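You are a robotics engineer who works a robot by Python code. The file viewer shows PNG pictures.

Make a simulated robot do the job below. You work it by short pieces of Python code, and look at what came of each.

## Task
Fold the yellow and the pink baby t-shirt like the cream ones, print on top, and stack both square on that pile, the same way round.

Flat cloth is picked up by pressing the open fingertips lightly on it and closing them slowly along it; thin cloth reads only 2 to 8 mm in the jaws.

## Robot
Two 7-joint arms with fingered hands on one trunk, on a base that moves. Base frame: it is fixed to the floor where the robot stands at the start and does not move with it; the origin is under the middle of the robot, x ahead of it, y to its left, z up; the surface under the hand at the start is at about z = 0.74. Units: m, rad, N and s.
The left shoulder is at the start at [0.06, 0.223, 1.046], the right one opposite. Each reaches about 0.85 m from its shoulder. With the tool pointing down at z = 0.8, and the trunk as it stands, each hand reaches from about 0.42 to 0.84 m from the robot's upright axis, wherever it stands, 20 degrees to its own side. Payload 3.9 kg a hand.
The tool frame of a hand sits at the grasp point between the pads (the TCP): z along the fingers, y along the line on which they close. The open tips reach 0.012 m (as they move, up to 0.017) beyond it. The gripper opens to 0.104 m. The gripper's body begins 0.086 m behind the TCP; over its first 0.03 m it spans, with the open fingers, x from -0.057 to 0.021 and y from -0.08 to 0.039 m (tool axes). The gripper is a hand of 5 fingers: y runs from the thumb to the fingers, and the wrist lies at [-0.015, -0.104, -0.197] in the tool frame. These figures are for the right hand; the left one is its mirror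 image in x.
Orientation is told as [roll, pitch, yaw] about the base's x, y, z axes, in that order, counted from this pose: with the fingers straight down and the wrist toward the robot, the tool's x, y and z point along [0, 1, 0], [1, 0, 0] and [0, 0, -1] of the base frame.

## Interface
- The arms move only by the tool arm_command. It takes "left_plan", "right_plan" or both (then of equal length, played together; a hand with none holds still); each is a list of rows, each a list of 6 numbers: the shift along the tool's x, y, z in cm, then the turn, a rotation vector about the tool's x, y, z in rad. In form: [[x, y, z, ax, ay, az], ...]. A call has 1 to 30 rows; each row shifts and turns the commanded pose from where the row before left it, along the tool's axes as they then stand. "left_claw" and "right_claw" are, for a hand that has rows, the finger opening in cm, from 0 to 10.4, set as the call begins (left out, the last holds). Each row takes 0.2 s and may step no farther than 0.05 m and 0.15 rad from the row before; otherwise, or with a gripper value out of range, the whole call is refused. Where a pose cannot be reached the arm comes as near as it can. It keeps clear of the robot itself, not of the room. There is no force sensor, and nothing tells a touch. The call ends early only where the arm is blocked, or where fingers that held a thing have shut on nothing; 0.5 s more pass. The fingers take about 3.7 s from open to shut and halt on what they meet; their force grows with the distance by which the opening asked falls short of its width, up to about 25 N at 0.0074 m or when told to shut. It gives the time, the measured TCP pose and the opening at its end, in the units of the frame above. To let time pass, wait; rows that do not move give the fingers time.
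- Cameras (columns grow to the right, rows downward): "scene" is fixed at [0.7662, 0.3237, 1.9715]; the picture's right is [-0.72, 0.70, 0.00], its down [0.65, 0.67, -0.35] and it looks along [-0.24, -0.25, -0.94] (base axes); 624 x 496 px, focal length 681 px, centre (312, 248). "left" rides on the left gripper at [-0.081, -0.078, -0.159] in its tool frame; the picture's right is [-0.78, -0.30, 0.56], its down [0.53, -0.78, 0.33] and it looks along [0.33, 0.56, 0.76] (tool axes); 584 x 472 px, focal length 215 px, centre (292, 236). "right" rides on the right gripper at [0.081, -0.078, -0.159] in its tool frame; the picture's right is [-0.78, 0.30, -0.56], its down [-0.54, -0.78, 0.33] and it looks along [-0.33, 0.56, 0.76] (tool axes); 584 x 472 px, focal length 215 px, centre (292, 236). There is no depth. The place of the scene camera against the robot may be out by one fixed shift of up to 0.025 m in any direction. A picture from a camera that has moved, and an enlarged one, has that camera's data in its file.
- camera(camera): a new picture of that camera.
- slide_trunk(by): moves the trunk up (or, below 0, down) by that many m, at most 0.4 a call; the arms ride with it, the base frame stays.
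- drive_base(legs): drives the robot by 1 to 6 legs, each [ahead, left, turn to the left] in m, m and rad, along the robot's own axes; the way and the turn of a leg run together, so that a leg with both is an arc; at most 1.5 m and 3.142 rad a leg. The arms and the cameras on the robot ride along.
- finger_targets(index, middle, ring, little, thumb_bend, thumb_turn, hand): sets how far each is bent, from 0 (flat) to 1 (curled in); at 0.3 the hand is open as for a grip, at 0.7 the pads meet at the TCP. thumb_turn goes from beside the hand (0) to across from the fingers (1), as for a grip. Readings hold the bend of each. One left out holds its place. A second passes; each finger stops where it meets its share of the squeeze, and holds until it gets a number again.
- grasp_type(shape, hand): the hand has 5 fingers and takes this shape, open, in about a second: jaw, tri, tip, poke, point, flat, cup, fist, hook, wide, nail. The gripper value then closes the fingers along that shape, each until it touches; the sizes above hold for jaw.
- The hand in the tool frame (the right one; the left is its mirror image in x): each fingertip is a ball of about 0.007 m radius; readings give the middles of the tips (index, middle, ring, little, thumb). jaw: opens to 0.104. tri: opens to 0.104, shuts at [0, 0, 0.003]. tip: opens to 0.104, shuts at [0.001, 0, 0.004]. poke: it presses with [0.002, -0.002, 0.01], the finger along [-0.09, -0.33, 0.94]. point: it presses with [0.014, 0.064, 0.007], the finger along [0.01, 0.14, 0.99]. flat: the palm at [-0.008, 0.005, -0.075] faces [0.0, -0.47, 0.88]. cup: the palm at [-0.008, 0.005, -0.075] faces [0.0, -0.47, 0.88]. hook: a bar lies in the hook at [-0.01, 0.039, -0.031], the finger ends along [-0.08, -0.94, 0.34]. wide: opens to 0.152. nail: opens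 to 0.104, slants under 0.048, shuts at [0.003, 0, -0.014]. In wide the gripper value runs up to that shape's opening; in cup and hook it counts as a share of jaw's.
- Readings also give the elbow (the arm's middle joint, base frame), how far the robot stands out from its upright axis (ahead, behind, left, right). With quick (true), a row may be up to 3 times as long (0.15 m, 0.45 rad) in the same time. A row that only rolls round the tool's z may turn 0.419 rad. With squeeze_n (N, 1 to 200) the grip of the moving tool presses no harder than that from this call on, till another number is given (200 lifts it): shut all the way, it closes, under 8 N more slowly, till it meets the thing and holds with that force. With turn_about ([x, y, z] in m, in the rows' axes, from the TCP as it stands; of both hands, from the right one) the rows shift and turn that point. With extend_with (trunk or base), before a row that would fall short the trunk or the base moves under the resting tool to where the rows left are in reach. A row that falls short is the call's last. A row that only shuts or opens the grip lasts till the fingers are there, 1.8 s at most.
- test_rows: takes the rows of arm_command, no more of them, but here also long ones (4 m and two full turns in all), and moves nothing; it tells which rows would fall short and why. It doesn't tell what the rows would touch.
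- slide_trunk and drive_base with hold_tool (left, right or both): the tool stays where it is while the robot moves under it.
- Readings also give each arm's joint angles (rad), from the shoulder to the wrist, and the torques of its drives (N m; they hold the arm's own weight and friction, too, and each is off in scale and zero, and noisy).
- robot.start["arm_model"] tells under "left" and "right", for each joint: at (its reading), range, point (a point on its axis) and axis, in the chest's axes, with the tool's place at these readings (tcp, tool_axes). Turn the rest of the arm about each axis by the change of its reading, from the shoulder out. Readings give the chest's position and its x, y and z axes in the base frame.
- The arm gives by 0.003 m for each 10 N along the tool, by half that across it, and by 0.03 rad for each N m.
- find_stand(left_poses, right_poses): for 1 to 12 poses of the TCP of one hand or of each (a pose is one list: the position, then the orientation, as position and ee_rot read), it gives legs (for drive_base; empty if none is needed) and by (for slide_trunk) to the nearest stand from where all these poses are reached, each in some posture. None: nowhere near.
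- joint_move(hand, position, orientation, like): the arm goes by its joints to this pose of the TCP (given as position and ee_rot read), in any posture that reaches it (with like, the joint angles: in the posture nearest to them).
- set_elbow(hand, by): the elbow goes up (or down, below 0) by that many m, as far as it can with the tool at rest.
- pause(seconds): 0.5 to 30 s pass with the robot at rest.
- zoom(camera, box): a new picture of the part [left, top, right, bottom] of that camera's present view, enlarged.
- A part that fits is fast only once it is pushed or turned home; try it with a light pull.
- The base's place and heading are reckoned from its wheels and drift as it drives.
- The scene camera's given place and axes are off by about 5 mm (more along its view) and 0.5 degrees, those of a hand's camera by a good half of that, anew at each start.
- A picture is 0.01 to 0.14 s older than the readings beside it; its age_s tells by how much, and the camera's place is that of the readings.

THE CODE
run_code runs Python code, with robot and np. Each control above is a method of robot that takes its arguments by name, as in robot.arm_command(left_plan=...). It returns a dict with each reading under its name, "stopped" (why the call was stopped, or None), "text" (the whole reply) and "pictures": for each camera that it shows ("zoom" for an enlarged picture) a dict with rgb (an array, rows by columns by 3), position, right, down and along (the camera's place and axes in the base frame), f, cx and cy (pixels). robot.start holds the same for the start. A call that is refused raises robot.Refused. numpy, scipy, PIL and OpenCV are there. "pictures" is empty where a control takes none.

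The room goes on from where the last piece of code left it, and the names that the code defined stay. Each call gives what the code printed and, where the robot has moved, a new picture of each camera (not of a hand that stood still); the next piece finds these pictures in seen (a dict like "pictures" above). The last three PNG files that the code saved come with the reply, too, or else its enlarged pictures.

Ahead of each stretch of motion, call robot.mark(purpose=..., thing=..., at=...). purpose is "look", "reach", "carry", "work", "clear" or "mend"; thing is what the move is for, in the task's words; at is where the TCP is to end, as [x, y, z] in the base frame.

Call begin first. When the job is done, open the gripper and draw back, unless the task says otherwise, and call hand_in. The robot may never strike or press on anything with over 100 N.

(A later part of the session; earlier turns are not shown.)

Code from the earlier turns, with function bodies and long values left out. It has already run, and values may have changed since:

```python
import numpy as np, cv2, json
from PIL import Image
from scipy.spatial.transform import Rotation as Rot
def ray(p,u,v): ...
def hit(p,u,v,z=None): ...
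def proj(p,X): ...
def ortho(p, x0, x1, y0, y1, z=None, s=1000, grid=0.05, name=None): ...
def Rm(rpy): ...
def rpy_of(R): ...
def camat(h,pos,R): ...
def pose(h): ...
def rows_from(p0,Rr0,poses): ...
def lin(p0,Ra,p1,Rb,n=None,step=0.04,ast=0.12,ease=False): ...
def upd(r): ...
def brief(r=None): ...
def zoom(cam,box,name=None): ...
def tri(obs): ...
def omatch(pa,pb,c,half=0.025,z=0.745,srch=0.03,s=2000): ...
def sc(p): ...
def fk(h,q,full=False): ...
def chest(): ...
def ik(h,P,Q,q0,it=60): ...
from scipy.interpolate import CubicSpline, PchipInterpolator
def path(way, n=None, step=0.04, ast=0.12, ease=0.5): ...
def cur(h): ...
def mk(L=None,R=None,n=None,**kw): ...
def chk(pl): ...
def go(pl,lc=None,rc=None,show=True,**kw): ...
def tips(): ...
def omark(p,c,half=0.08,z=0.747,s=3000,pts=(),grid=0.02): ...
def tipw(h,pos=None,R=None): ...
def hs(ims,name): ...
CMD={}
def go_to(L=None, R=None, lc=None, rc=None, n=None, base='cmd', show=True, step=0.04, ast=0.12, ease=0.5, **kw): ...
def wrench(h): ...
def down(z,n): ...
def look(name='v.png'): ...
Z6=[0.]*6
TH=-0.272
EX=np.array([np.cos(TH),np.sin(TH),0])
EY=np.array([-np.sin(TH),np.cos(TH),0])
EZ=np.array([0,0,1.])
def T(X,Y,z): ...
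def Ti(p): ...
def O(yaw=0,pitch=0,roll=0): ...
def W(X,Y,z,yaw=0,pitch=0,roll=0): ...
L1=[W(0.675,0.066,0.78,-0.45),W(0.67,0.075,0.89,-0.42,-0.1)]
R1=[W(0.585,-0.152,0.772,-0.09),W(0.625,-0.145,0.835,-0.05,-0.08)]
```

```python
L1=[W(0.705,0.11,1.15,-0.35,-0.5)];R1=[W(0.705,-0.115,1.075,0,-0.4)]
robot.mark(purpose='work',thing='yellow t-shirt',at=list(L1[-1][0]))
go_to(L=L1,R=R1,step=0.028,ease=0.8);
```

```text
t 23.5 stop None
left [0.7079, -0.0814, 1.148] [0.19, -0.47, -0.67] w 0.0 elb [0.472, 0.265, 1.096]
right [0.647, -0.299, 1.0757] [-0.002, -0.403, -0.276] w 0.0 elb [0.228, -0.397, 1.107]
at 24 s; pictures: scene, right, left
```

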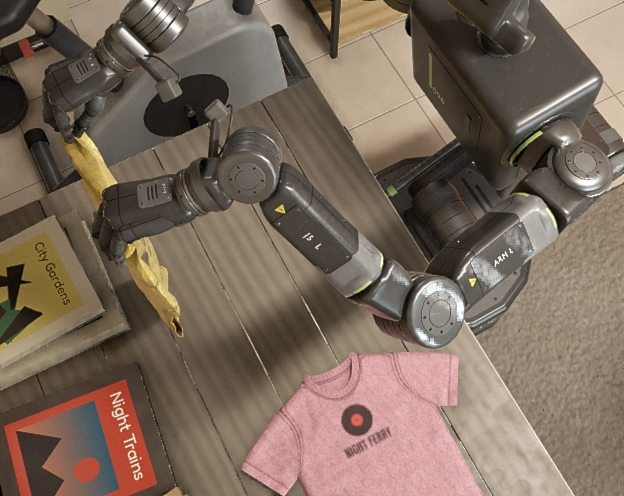

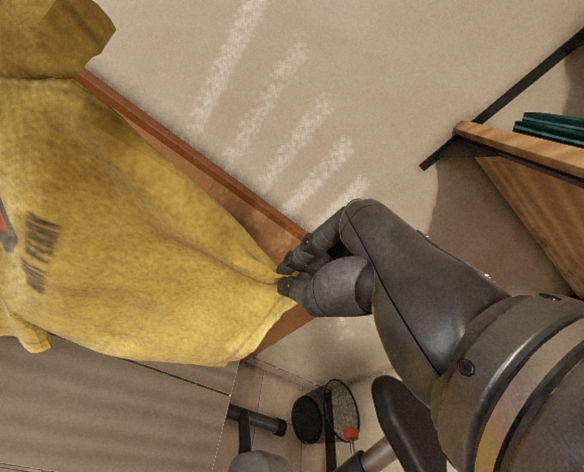

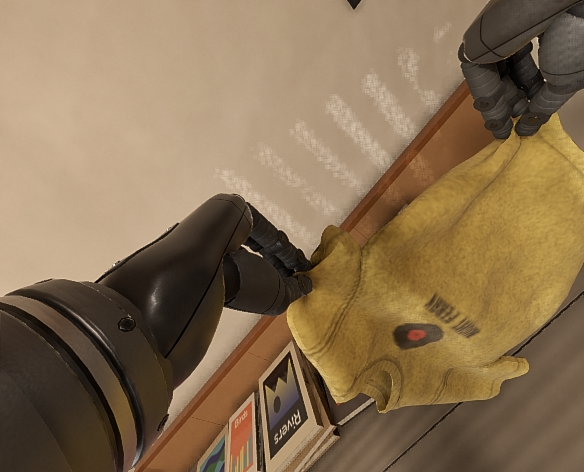

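```python
def plane(p,org,eu,ev,u0,u1,v0,v1,s=1500,grid=0.05):
    # picture: up=+eu , left=+ev
    H=int(round((u1-u0)*s));Wd=int(round((v1-v0)*s))
    us=u1-(np.arange(H)+.5)/s; vs=v1-(np.arange(Wd)+.5)/s
    X=org+us[:,None,None]*eu+vs[None,:,None]*ev
    uv=proj(p,X); a=(X-p['position'])@p['along']; uv[a<0.01]=-100
    im=cv2.remap(np.ascontiguousarray(p['rgb']),(uv[...,0]-.5).astype('f4'),(uv[...,1]-.5).astype('f4'),cv2.INTER_CUBIC)
    if grid:
        ov=im.copy();gu=np.arange(np.ceil(u0/grid)*grid,u1,grid);gv=np.arange(np.ceil(v0/grid)*grid,v1,grid)
        for x in gu: r=int((u1-x)*s); cv2.line(ov,(0,r),(Wd,r),(0,255,255),1)
        for y in gv: c=int((v1-y)*s); cv2.line(ov,(c,0),(c,H),(0,255,255),1)
        im=cv2.addWeighted(im,.78,ov,.22,0)
        for x in gu: cv2.putText(im,'%.2f'%x,(0,int((u1-x)*s)-2),0,.35,(255,255,255),1)
        for y in gv: cv2.putText(im,'%.2f'%y,(int((v1-y)*s)+1,10),0,.35,(255,255,255),1)
    return im
def tab(p,X0,X1,Y0,Y1,z=0.747,s=1500,grid=0.05): return plane(p,z*EZ,EX,EY,X0,X1,Y0,Y1,s,grid)
a=zoom('left',[270,80,584,440]);b=zoom('right',[0,0,320,400])
hs([plane(q,0.70*EX,EZ,EY,0.7,1.2,-0.2,0.27,s=1200) for q in(a,b)],'o1.png')
s=sc(zoom('scene',[30,120,260,350],'z1.png'))
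print(Ti(tri([(seen['left'],(527,366)),(seen['right'],(48,350))])[0]),tri([(seen['left'],(527,366)),(seen['right'],(48,350))])[1])
print(Ti(tri([(seen['left'],(381,411)),(sc(seen['scene']),(181,335))])[0]))
```

```text
[0.68499661 0.03506077 0.79909577] [[1.2, 0.7], [0.7, -1.1]]
[0.70040254 0.20166277 0.9240228 ]
at 24 s; pictures: o1.png, z1.png
```

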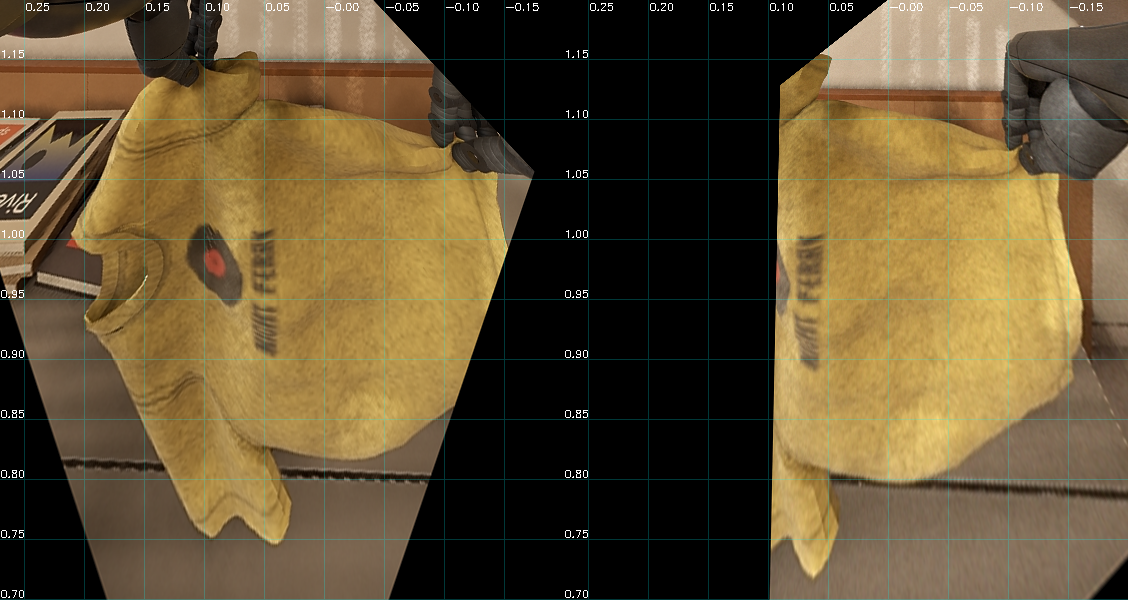

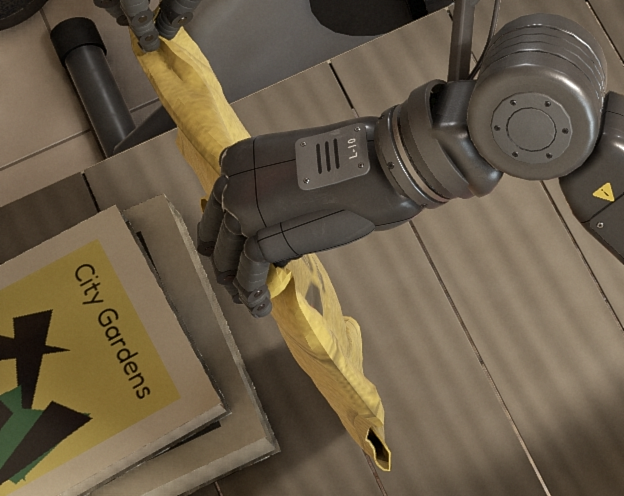

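```python
L1=[W(0.715,0.11,1.115,-0.35,-0.5),W(0.675,0.11,1.08,-0.35,-0.45),W(0.55,0.11,0.975,-0.4,-0.25),W(0.415,0.11,0.865,-0.45,-0.05)]
R1=[W(0.715,-0.115,1.04,0,-0.4),W(0.675,-0.115,1.005,0,-0.36),W(0.55,-0.115,0.90,0.05,-0.2),W(0.415,-0.115,0.79,0.1,0)]
go_to(L=L1,R=R1,step=0.022,test=True)
```

```text
left_plan 25 max step 2.13 0.028
right_plan 25 max step 2.13 0.024
every row is in reach
left fingertips at the last pose, as now bent (base frame): [[0.428, -0.012, 0.858], [0.437, 0.002, 0.86], [0.447, 0.017, 0.862], [0.458, 0.027, 0.876], [0.421, 0.002, 0.859]]
right fingertips at the last pose, as now bent (base frame): [[0.375, -0.215, 0.785], [0.367, -0.233, 0.786], [0.363, -0.248, 0.789], [0.362, -0.264, 0.802], [0.362, -0.219, 0.787]]
at 24 s; pictures: scene
```

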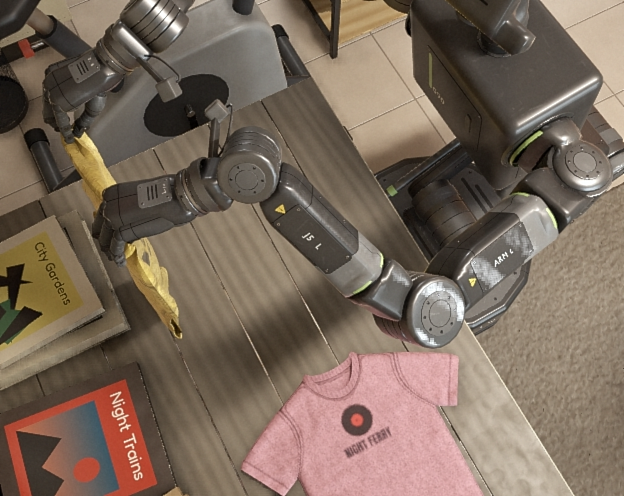

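```python
robot.mark(purpose='work',thing='yellow t-shirt',at=list(L1[-1][0]))
go_to(L=L1[:3],R=R1[:3],step=0.022);
s=sc(zoom('scene',[110,110,370,340],'z1.png'))
```

```text
t 27.4 stop None
left [0.5587, -0.0399, 0.9723] [0.101, -0.23, -0.686] w 0.0 elb [0.47, 0.328, 0.996]
right [0.4975, -0.2575, 0.9002] [-0.014, -0.206, -0.223] w 0.0 elb [0.149, -0.4489, 1.043]
at 28 s; pictures: scene, right, left, z1.png
```

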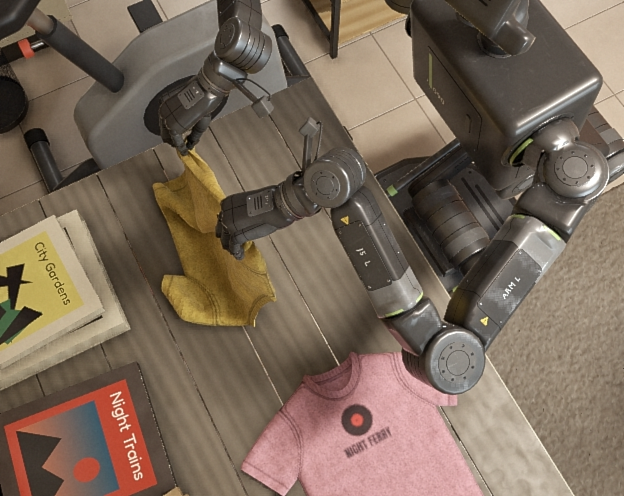

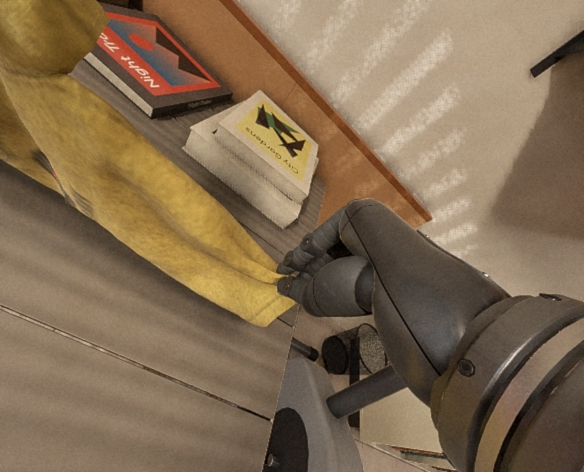

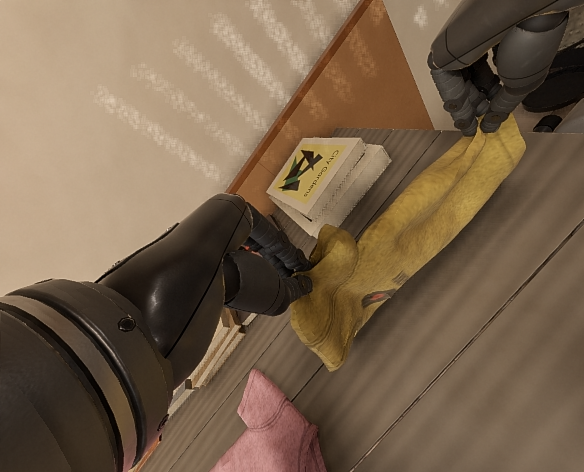

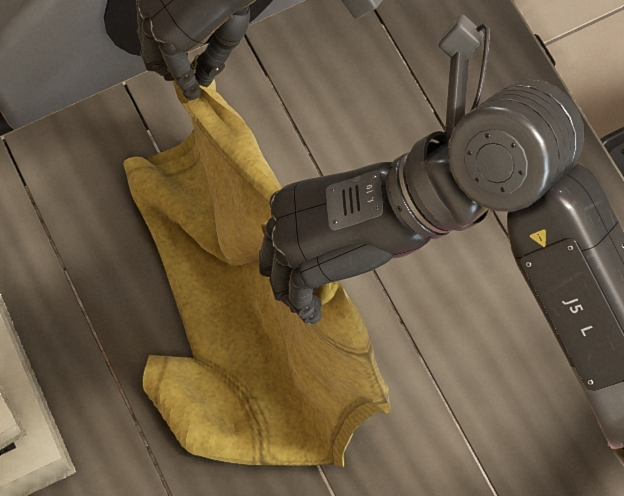

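```python
go_to(L=[W(0.405,0.11,0.855,-0.45,-0.05)],R=[W(0.405,-0.115,0.785,0.1,0)],step=0.022);
s=sc(zoom('scene',[130,100,390,340],'z1.png'))
Image.fromarray(tab(s,0.3,0.76,-0.22,0.28,s=1800)).save('o1.png')
```

```text
t 30.5 stop None
left [0.4187, -0.0008, 0.8524] [0.021, -0.051, -0.723] w 0.0 elb [0.446, 0.351, 0.923]
right [0.3572, -0.2185, 0.7856] [-0.004, -0.005, -0.171] w 0.0 elb [0.093, -0.463, 1.003]
at 31 s; pictures: scene, right, left, z1.png, o1.png
```

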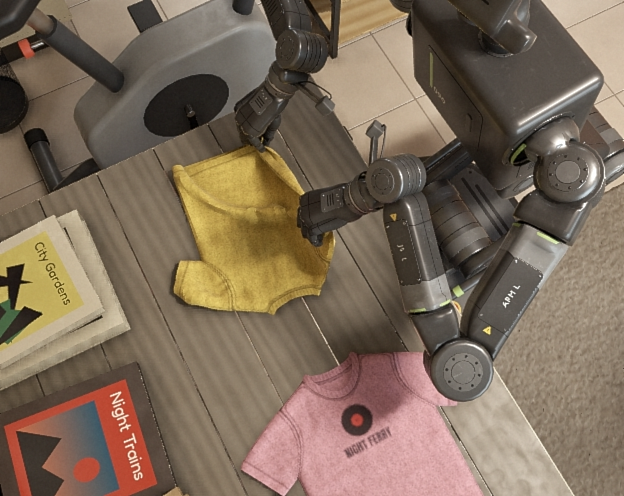

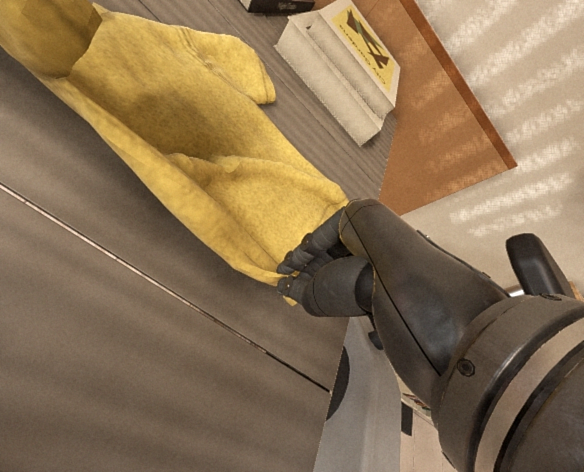

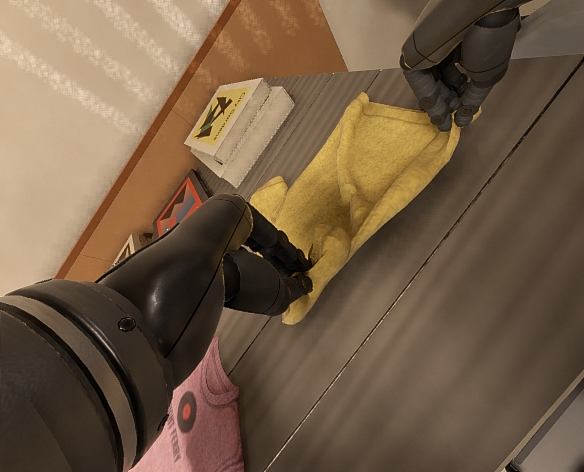

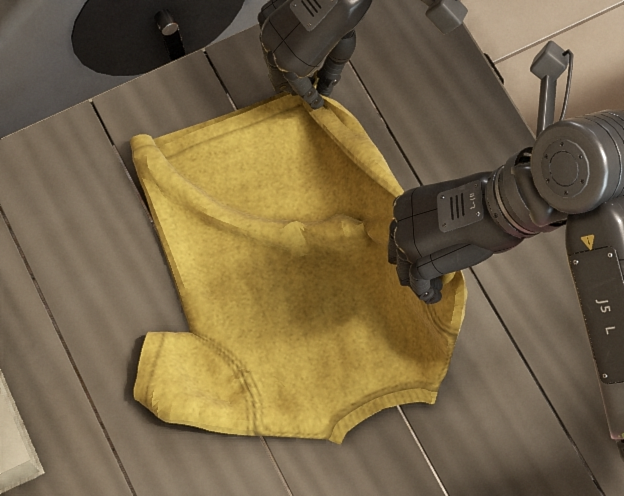

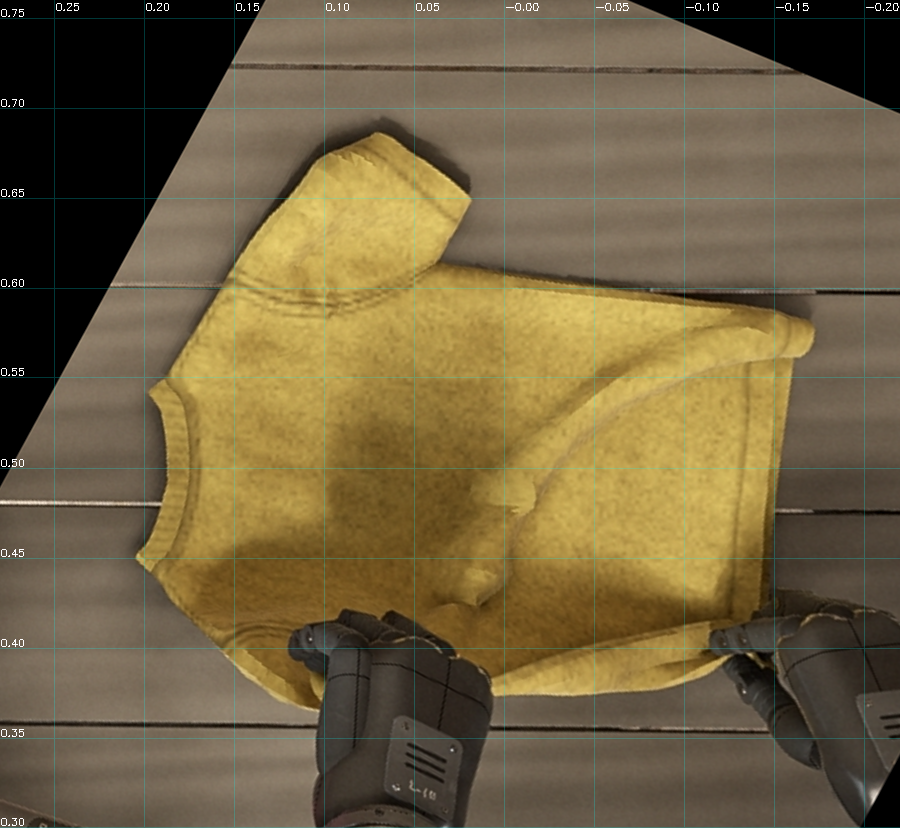

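```python
a=zoom('left',[300,70,500,260],'z1.png');b=zoom('right',[130,100,370,320],'z2.png');c=zoom('scene',[160,125,300,240],'z3.png')
```

```text
at 31 s; pictures: z1.png, z2.png, z3.png
```

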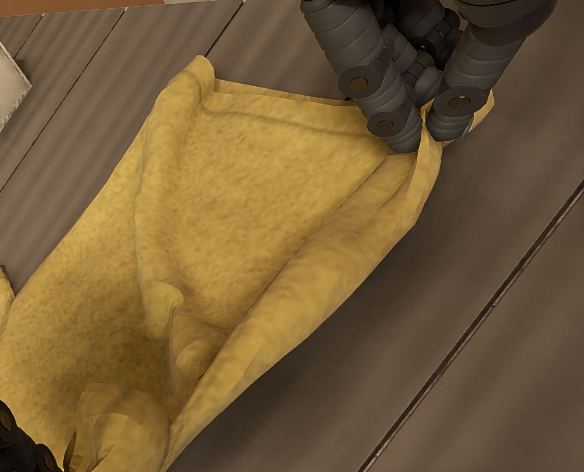

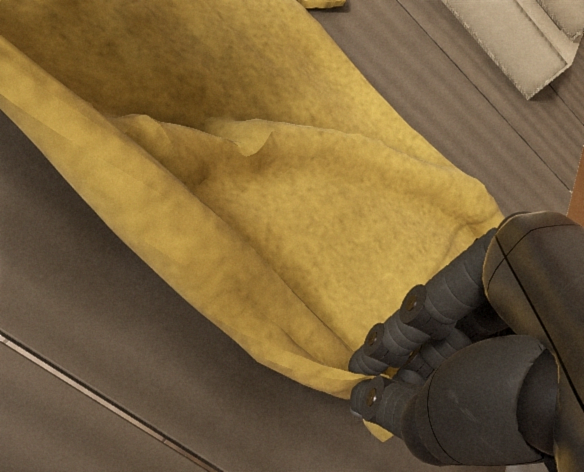

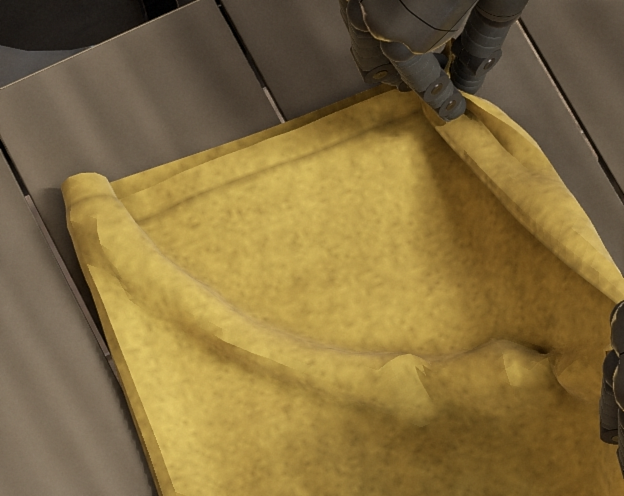

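```python
L1=[W(0.41,0.112,0.84,-0.5,0),W(0.455,0.11,0.815,-0.5,0),W(0.485,0.107,0.775,-0.5,0)]
R1=[W(0.395,-0.12,0.778,0.0,0),W(0.40,-0.121,0.772,-0.05,0),W(0.408,-0.122,0.766,-0.08,0)]
robot.mark(purpose='work',thing='yellow t-shirt',at=list(L1[-1][0]))
go_to(L=L1,R=R1,step=0.018);
def views(X0=0.3,X1=0.76,Y0=-0.22,Y1=0.28,box=(130,100,390,340)):
    s=sc(zoom('scene',box))
    Image.fromarray(tab(s,X0,X1,Y0,Y1,s=1800)).save('o1.png');return s
s=views()
a=zoom('left',[240,60,540,360]);b=zoom('right',[30,30,380,340]);hs([a['rgb'],b['rgb']],'v.png')
```

```text
t 32.9 stop None
left [0.4951, -0.025, 0.7722] [0.004, -0.002, -0.77] w 0.0 elb [0.43, 0.367, 0.898]
right [0.3592, -0.2266, 0.7662] [0.0, -0.002, -0.356] w 0.0 elb [0.108, -0.458, 0.993]
at 33 s; pictures: scene, right, left, o1.png, v.png
```

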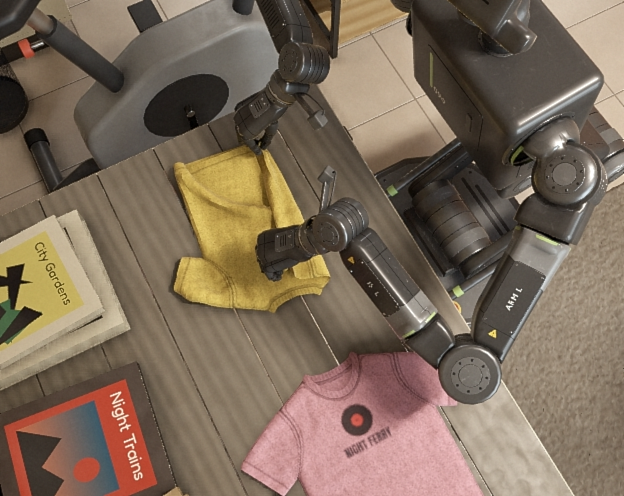

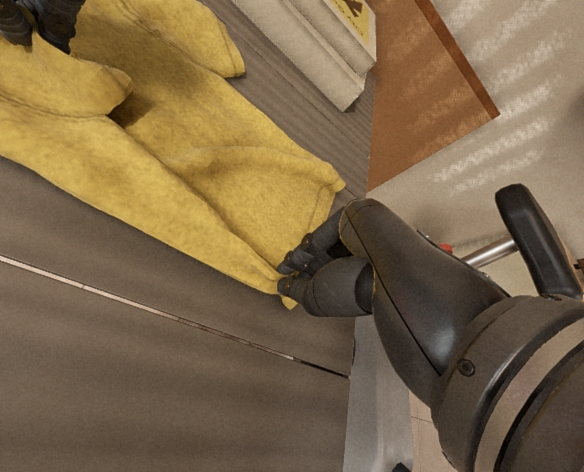

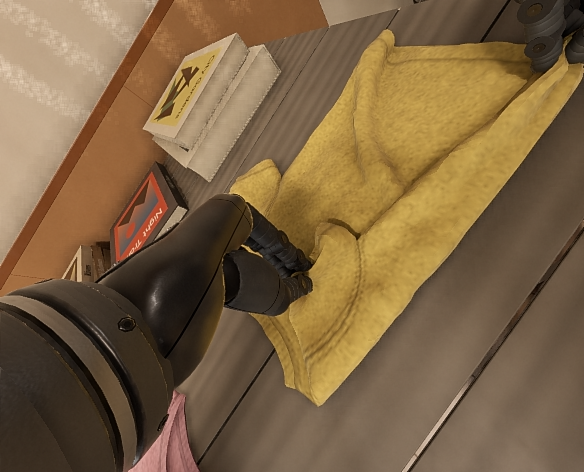

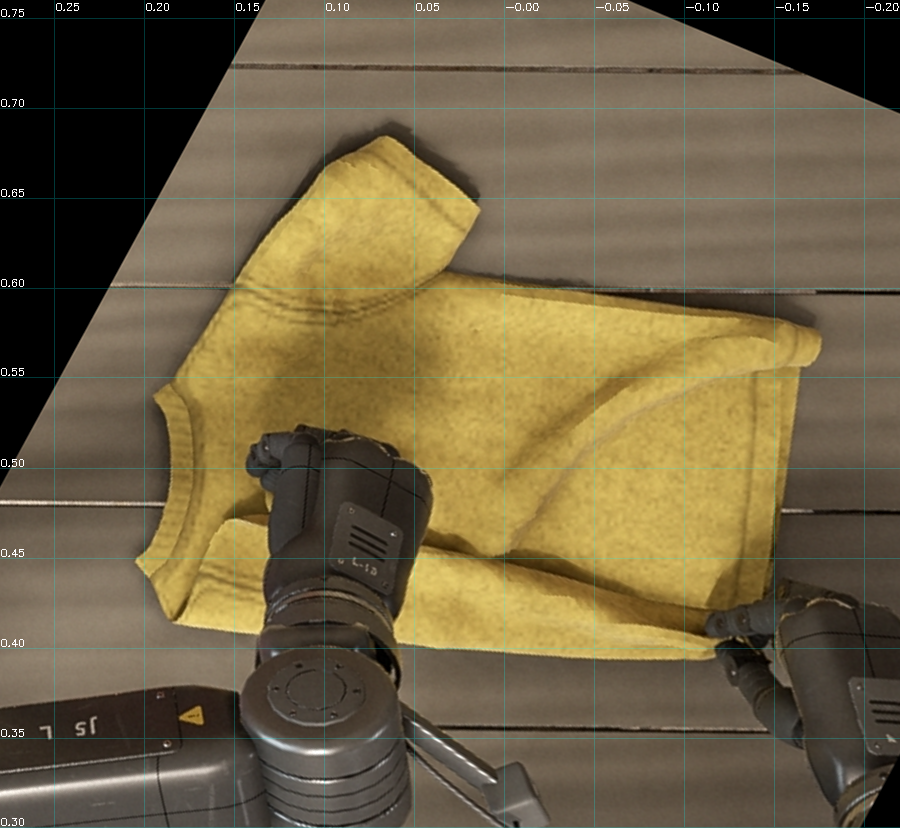

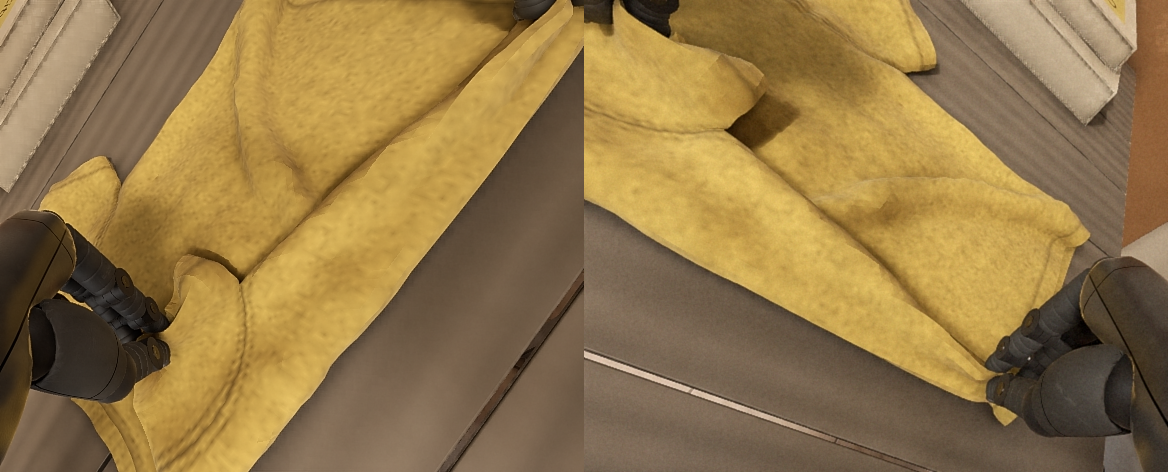

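```python
L1=[W(0.505,0.103,0.768,-0.5,0)]
R1=[W(0.418,-0.122,0.764,-0.08,0)]
robot.mark(purpose='clear',thing='yellow t-shirt',at=list(L1[-1][0]))
go_to(L=L1,R=R1,lc=4.0,rc=4.0,n=7,ease=0.3);
a=zoom('left',[240,60,540,360]);b=zoom('right',[30,30,380,340]);hs([a['rgb'],b['rgb']],'v.png');look('v2.png');s=views()
```

```text
t 34.7 stop None
left [0.5135, -0.0347, 0.766] [0.004, -0.002, -0.77] w 0.0405 elb [0.431, 0.358, 0.898]
right [0.3685, -0.2293, 0.7648] [0.0, -0.002, -0.356] w 0.0386 elb [0.111, -0.457, 0.993]
at 35 s; pictures: scene, right, left, v.png, v2.png, o1.png
```

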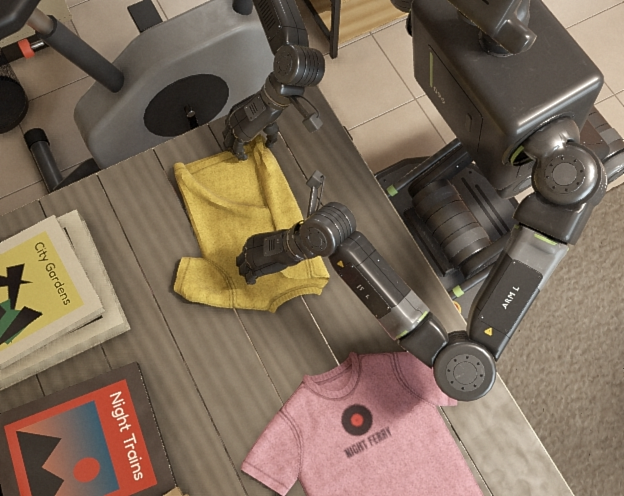

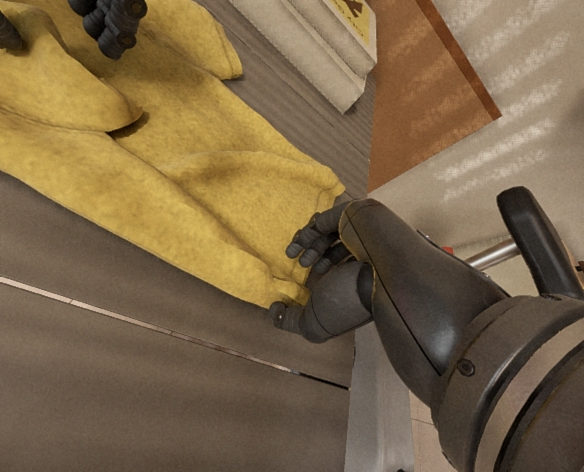

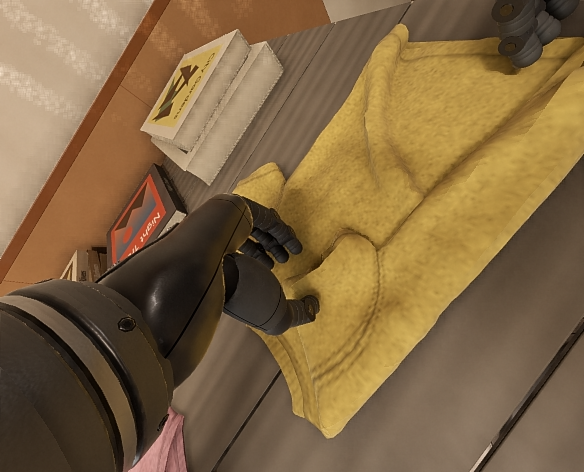

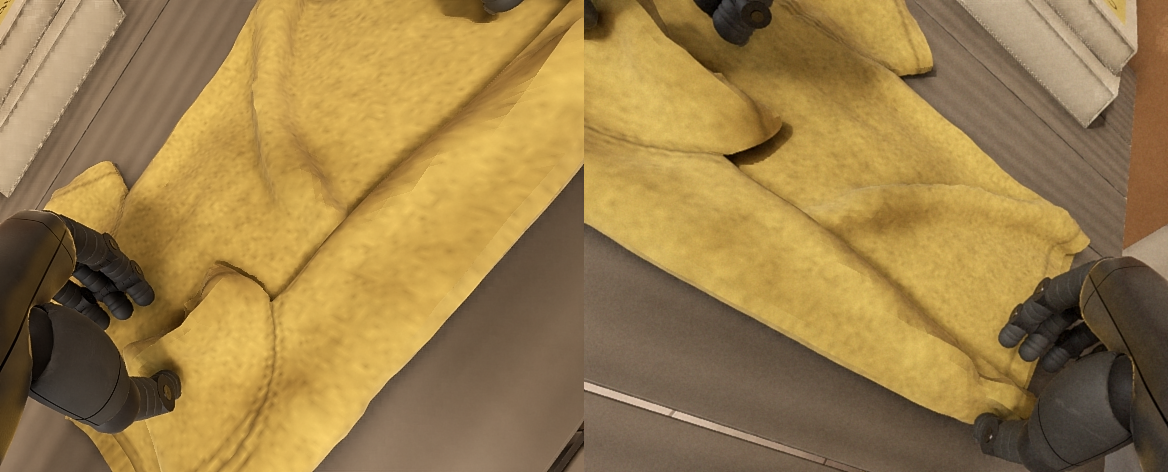

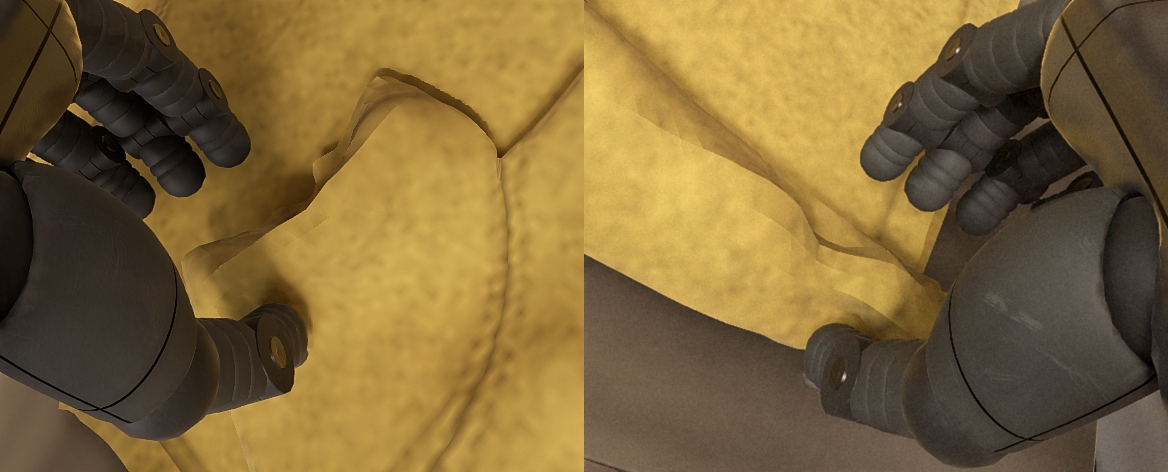

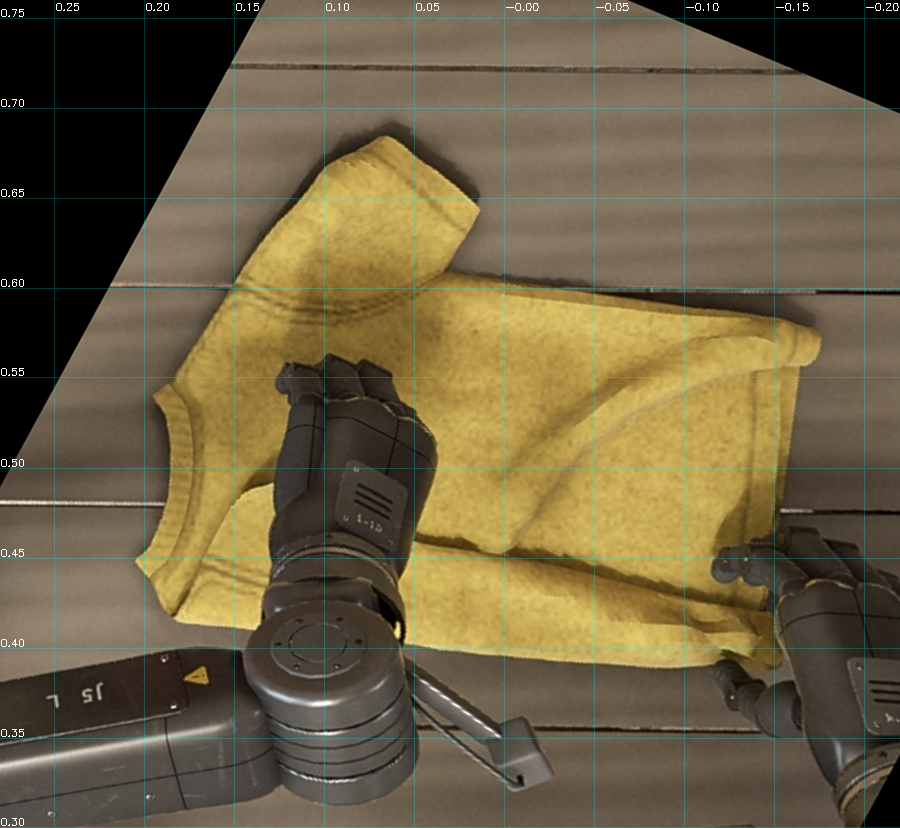

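```python
L1=[W(0.515,0.10,0.795,-0.5),W(0.60,0.085,0.805,-0.5),W(0.655,0.075,0.782,-0.5)]
R1=[W(0.424,-0.124,0.79,-0.08),W(0.51,-0.135,0.803,-0.1),W(0.565,-0.142,0.782,-0.12)]
robot.mark(purpose='reach',thing='yellow t-shirt',at=list(L1[-1][0]))
go_to(L=L1,R=R1,lc=3.0,rc=3.0,step=0.03);
def tabm(p,c,half=0.08,z=0.748,s=3000,pts=()):
    im=tab(p,c[0]-half,c[0]+half,c[1]-half,c[1]+half,z=z,s=s,grid=0.02)
    for q in pts:
        q=Ti(q);cv2.circle(im,(int((c[1]+half-q[1])*s),int((c[0]+half-q[0])*s)),int(0.007*s),(255,0,0),1)
    return im
def aim(z=0.748,name='v2.png',hands=('left','right')):
    ims=[]
    for h in hands:
        q=zoom(h,[215,190,425,400] if h=='left' else [170,190,380,400])
        ims.append(tabm(q,Ti(pose(h)[0]),z=z,pts=tipw(h)))
    hs(ims,name)
aim();s=views()
```

```text
t 36.7 stop None
left [0.6508, -0.1018, 0.78] [0.004, 0.0, -0.77] w 0.0295 elb [0.457, 0.271, 0.935]
right [0.5043, -0.2876, 0.7827] [-0.005, -0.003, -0.393] w 0.0293 elb [0.162, -0.441, 1.006]
at 37 s; pictures: scene, right, left, v2.png, o1.png
```

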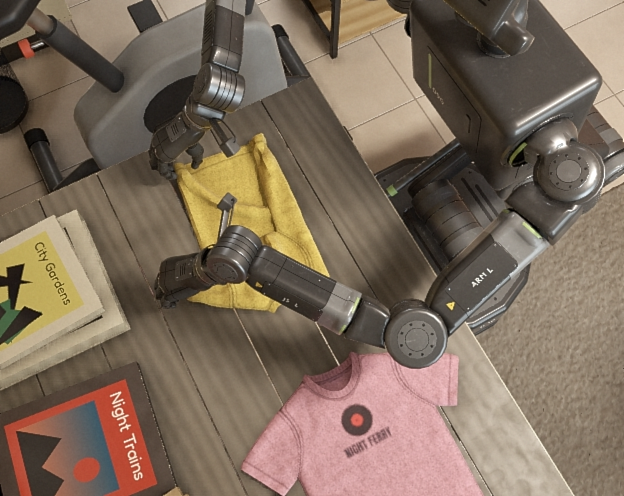

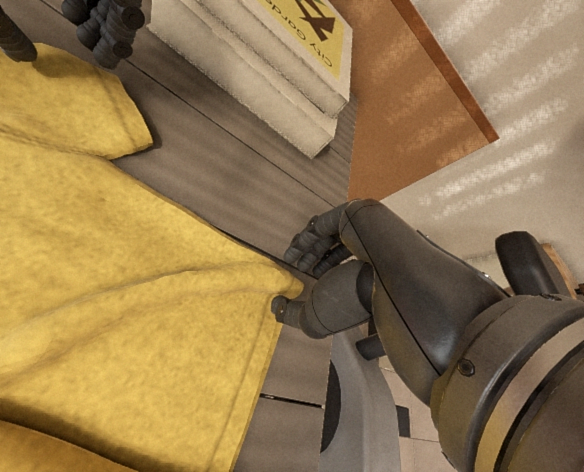

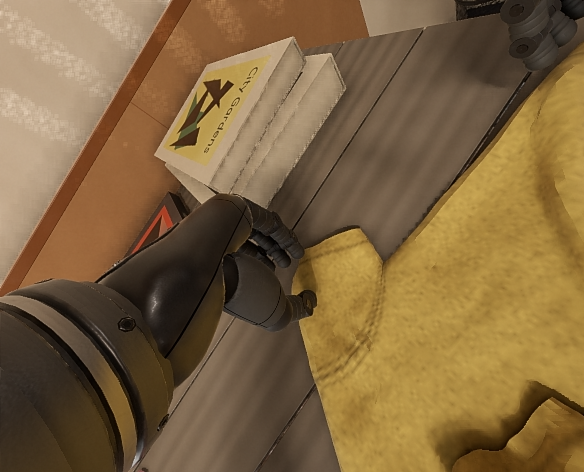

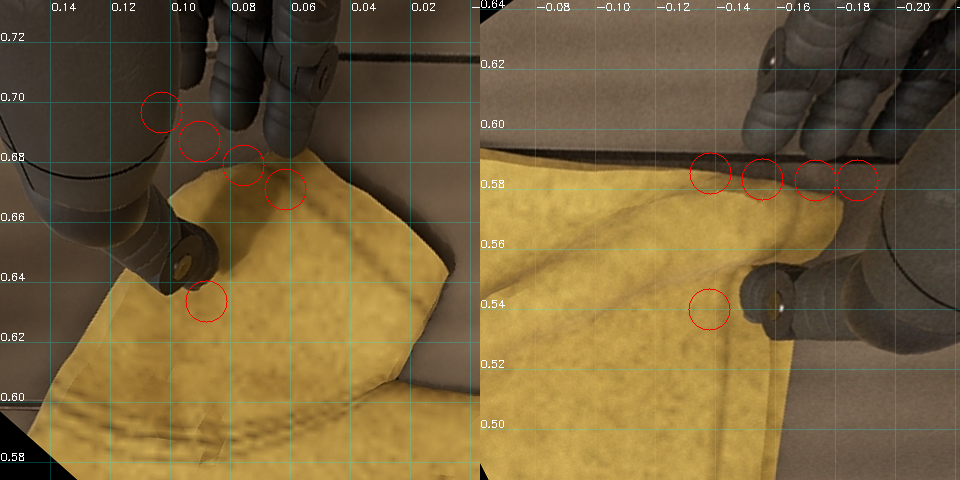

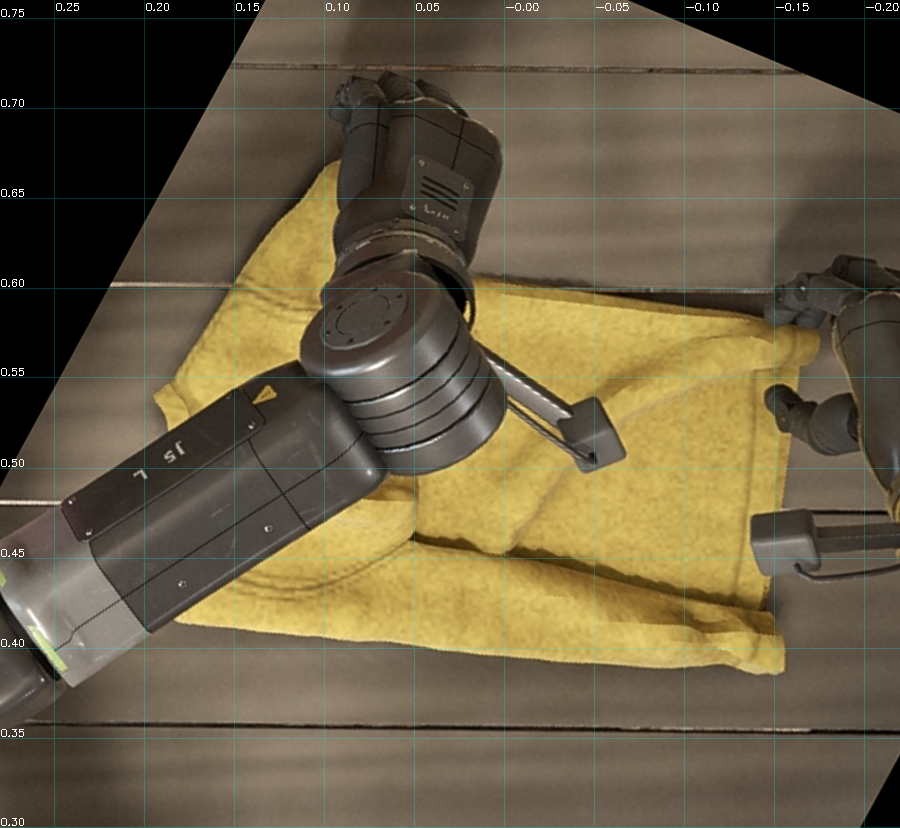

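```python
robot.mark(purpose='reach',thing='yellow t-shirt',at=list(T(0.653,0.069,0.752)))
go_to(L=[W(0.653,0.069,0.752,-0.5)],R=[W(0.564,-0.143,0.7508,-0.12)],n=4,ease=1);tips()
r=go(dict(left_plan=[Z6],right_plan=[Z6]),0,0);tips()
look(); zoom('right',[0,0,170,170],'z1.png');s=views()
```

```text
t 38.0 stop None
left [0.6478, -0.1068, 0.7533] [0.005, -0.007, -0.77] w 0.0298 elb [0.452, 0.267, 0.921]
right [0.5031, -0.288, 0.7534] [-0.003, -0.005, -0.393] w 0.0289 elb [0.161, -0.44, 0.993]
left tips tool [[-0.0055, 0.022, 0.0043], [0.0107, 0.0223, 0.0037], [0.0276, 0.0225, 0.0007], [0.0435, 0.0249, -0.0122], [0.0002, -0.0233, 0.0029]]
   base [[0.6598, -0.1261, 0.7491], [0.6713, -0.1146, 0.7498], [0.6832, -0.1026, 0.7529], [0.6959, -0.0929, 0.7659], [0.6312, -0.0904, 0.7502]] bend [0.59, 0.59, 0.58, 0.59, 0.58, 1.0] tq [16.22, 0.4, 4.76, 2.2, 0.24, 0.6, -0.17]
right tips tool [[0.0058, 0.0217, 0.0035], [-0.0116, 0.0216, 0.0047], [-0.0291, 0.0234, 0.0012], [-0.0432, 0.0253, -0.0121], [0.0007, -0.0234, 0.0038]]
   base [[0.5254, -0.291, 0.75], [0.5186, -0.307, 0.7488], [0.5136, -0.3238, 0.7524], [0.5099, -0.3375, 0.7658], [0.4818, -0.2784, 0.7495]] bend [0.59, 0.58, 0.58, 0.59, 0.59, 1.0] tq [11.35, 2.69, 4.58, 0.88, -0.3, -0.13, -0.09]
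t 40.4 stop None
left [0.6475, -0.1075, 0.7537] [0.004, -0.005, -0.77] w 0.0 elb [0.452, 0.266, 0.921]
right [0.5038, -0.2881, 0.7536] [-0.003, -0.005, -0.393] w 0.0 elb [0.162, -0.439, 0.993]
left tips tool [[-0.0077, 0.0033, 0.0042], [0.0108, 0.0033, 0.0036], [0.0282, -0.0007, -0.0002], [0.0421, 0.0019, -0.0109], [0.0004, -0.0109, 0.004]]
   base [[0.6445, -0.1153, 0.7495], [0.6574, -0.102, 0.7502], [0.6666, -0.0868, 0.754], [0.6781, -0.0786, 0.7648], [0.64, -0.0996, 0.7496]] bend [0.7, 0.71, 0.72, 0.72, 0.7, 1.0] tq [14.82, 1.87, 5.26, 2.31, 0.0, 0.5, -0.08]
right tips tool [[0.0048, 0.0051, 0.0048], [-0.0137, 0.001, 0.0049], [-0.0279, -0.0006, -0.0002], [-0.0429, 0.0023, -0.0112], [-0.0004, -0.0075, 0.0031]]
   base [[0.5104, -0.2856, 0.7488], [0.4995, -0.3012, 0.7487], [0.4926, -0.3136, 0.7539], [0.4895, -0.3286, 0.7649], [0.4967, -0.2856, 0.7505]] bend [0.67, 0.71, 0.72, 0.72, 0.7, 1.0] tq [11.06, 2.63, 4.87, 0.84, -0.42, -0.2, -0.01]
at 41 s; pictures: scene, right, left, v.png, z1.png, o1.png
```

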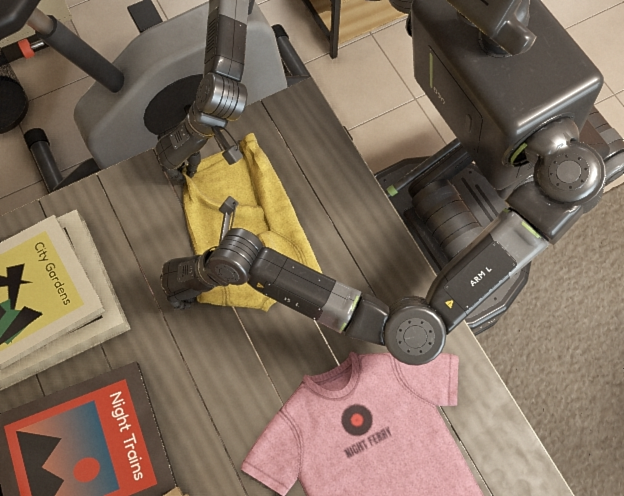

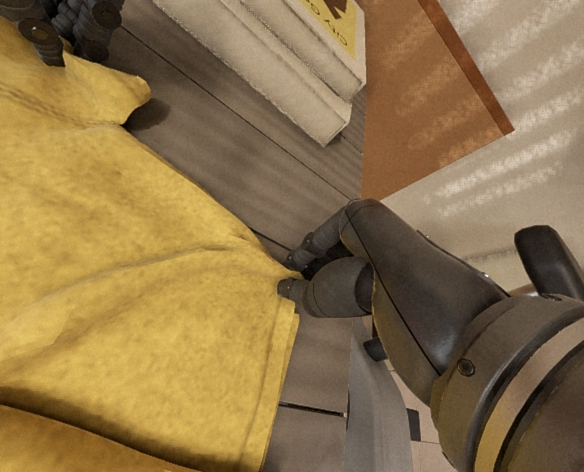

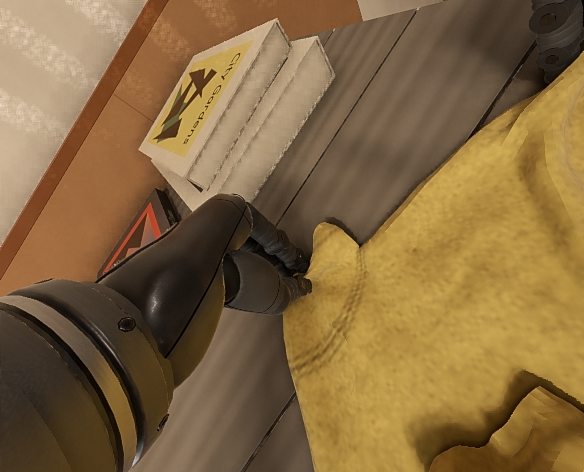

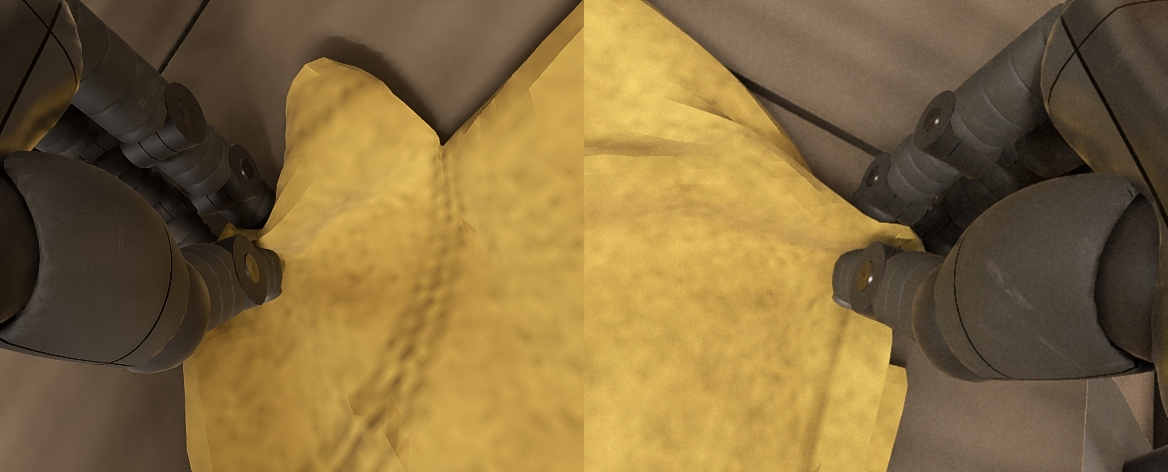

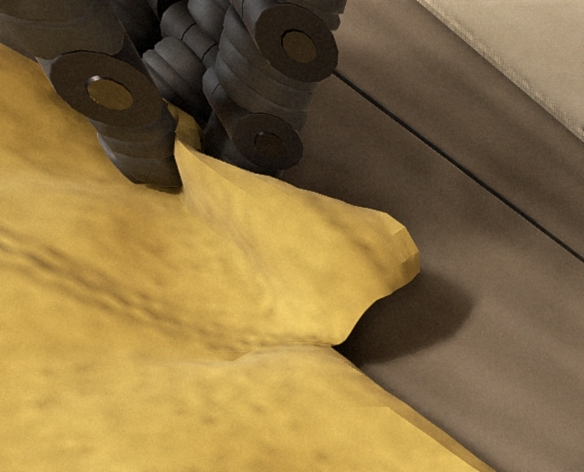

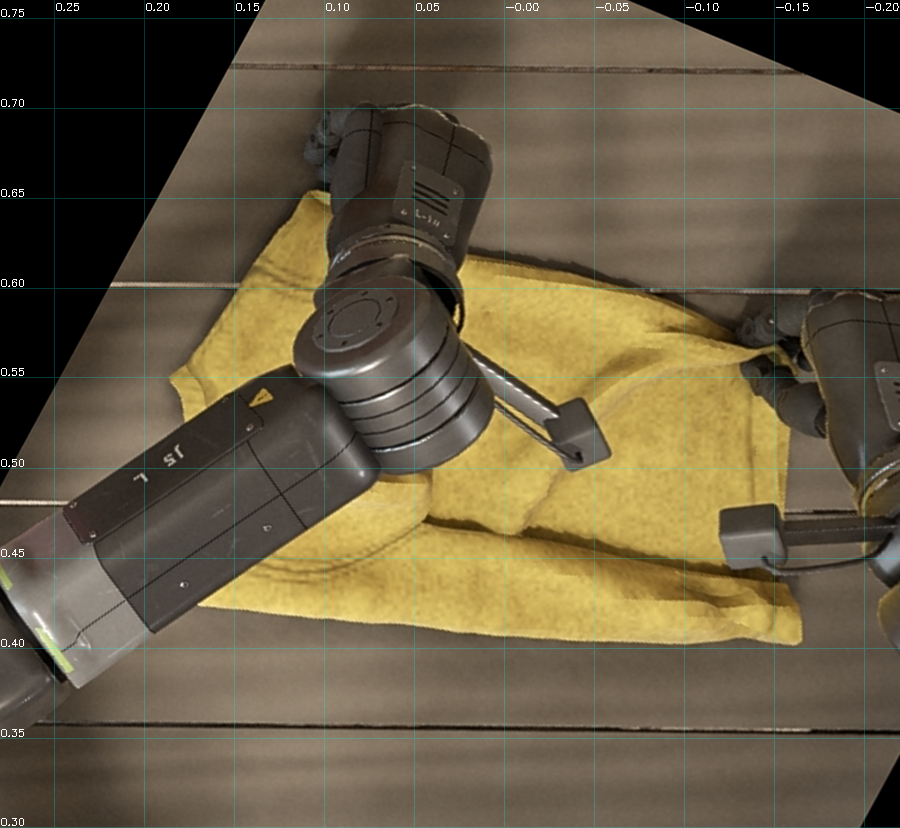

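```python
L1=[W(0.648,0.069,0.785,-0.5,0),W(0.615,0.072,0.828,-0.5,-0.12),W(0.56,0.076,0.838,-0.5,-0.3),W(0.515,0.079,0.818,-0.5,-0.45)]
R1=[W(0.564,-0.144,0.768,-0.12,0),W(0.56,-0.146,0.785,-0.12,-0.12),W(0.548,-0.147,0.79,-0.12,-0.3),W(0.535,-0.147,0.786,-0.12,-0.45)]
def go2(L,R,n,lc=None,rc=None,**kw):
    # both hands pass their k-th waypoints together
    ways={h:[CMD[h]]+list(w) for h,w in(('left',L),('right',R))}
    d=0
    for w in ways.values():
        P=np.array([a[0] for a in w]);A=np.array([a[1] for a in w])
        d=np.maximum(d,np.maximum(np.linalg.norm(np.diff(P,axis=0),axis=1)/0.04,np.linalg.norm(np.diff(A,axis=0),axis=1)/0.15))
    s=np.r_[0,np.cumsum(d+1e-6)];s/=s[-1];e=kw.pop('ease',0.5)
    t=np.arange(1,n+1)/n;t=(1-e)*t+e*(3*t*t-2*t**3);pl={}
    for h,w in ways.items():
        fp=PchipInterpolator(s,np.array([a[0] for a in w]));fa=PchipInterpolator(s,np.array([a[1] for a in w]))
        pl[h+'_plan']=rows_from(w[0][0],Rm(w[0][1]),[(fp(x),Rm(fa(x))) for x in t])
    if kw.pop('test',False): return chk(pl)
    r=go(pl,lc,rc,**kw)
    for h,w in ways.items(): CMD[h]=w[-1]
    return r
robot.mark(purpose='work',thing='yellow t-shirt',at=list(T(0.483,0.08,0.785)))
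go2(L1,R1,13)
def both(name='v.png'):
    a=zoom('left',[240,40,584,400]);b=zoom('right',[0,20,380,380]);hs([a['rgb'],b['rgb']],name);return a,b
both();s=views()
```

```text
t 43.3 stop None
left [0.5344, -0.0664, 0.8276] [0.195, -0.337, -0.801] w 0.0 elb [0.44, 0.34, 0.907]
right [0.483, -0.2872, 0.7911] [0.044, -0.339, -0.403] w 0.0 elb [0.136, -0.454, 1.048]
at 44 s; pictures: scene, right, left, v.png, o1.png
```

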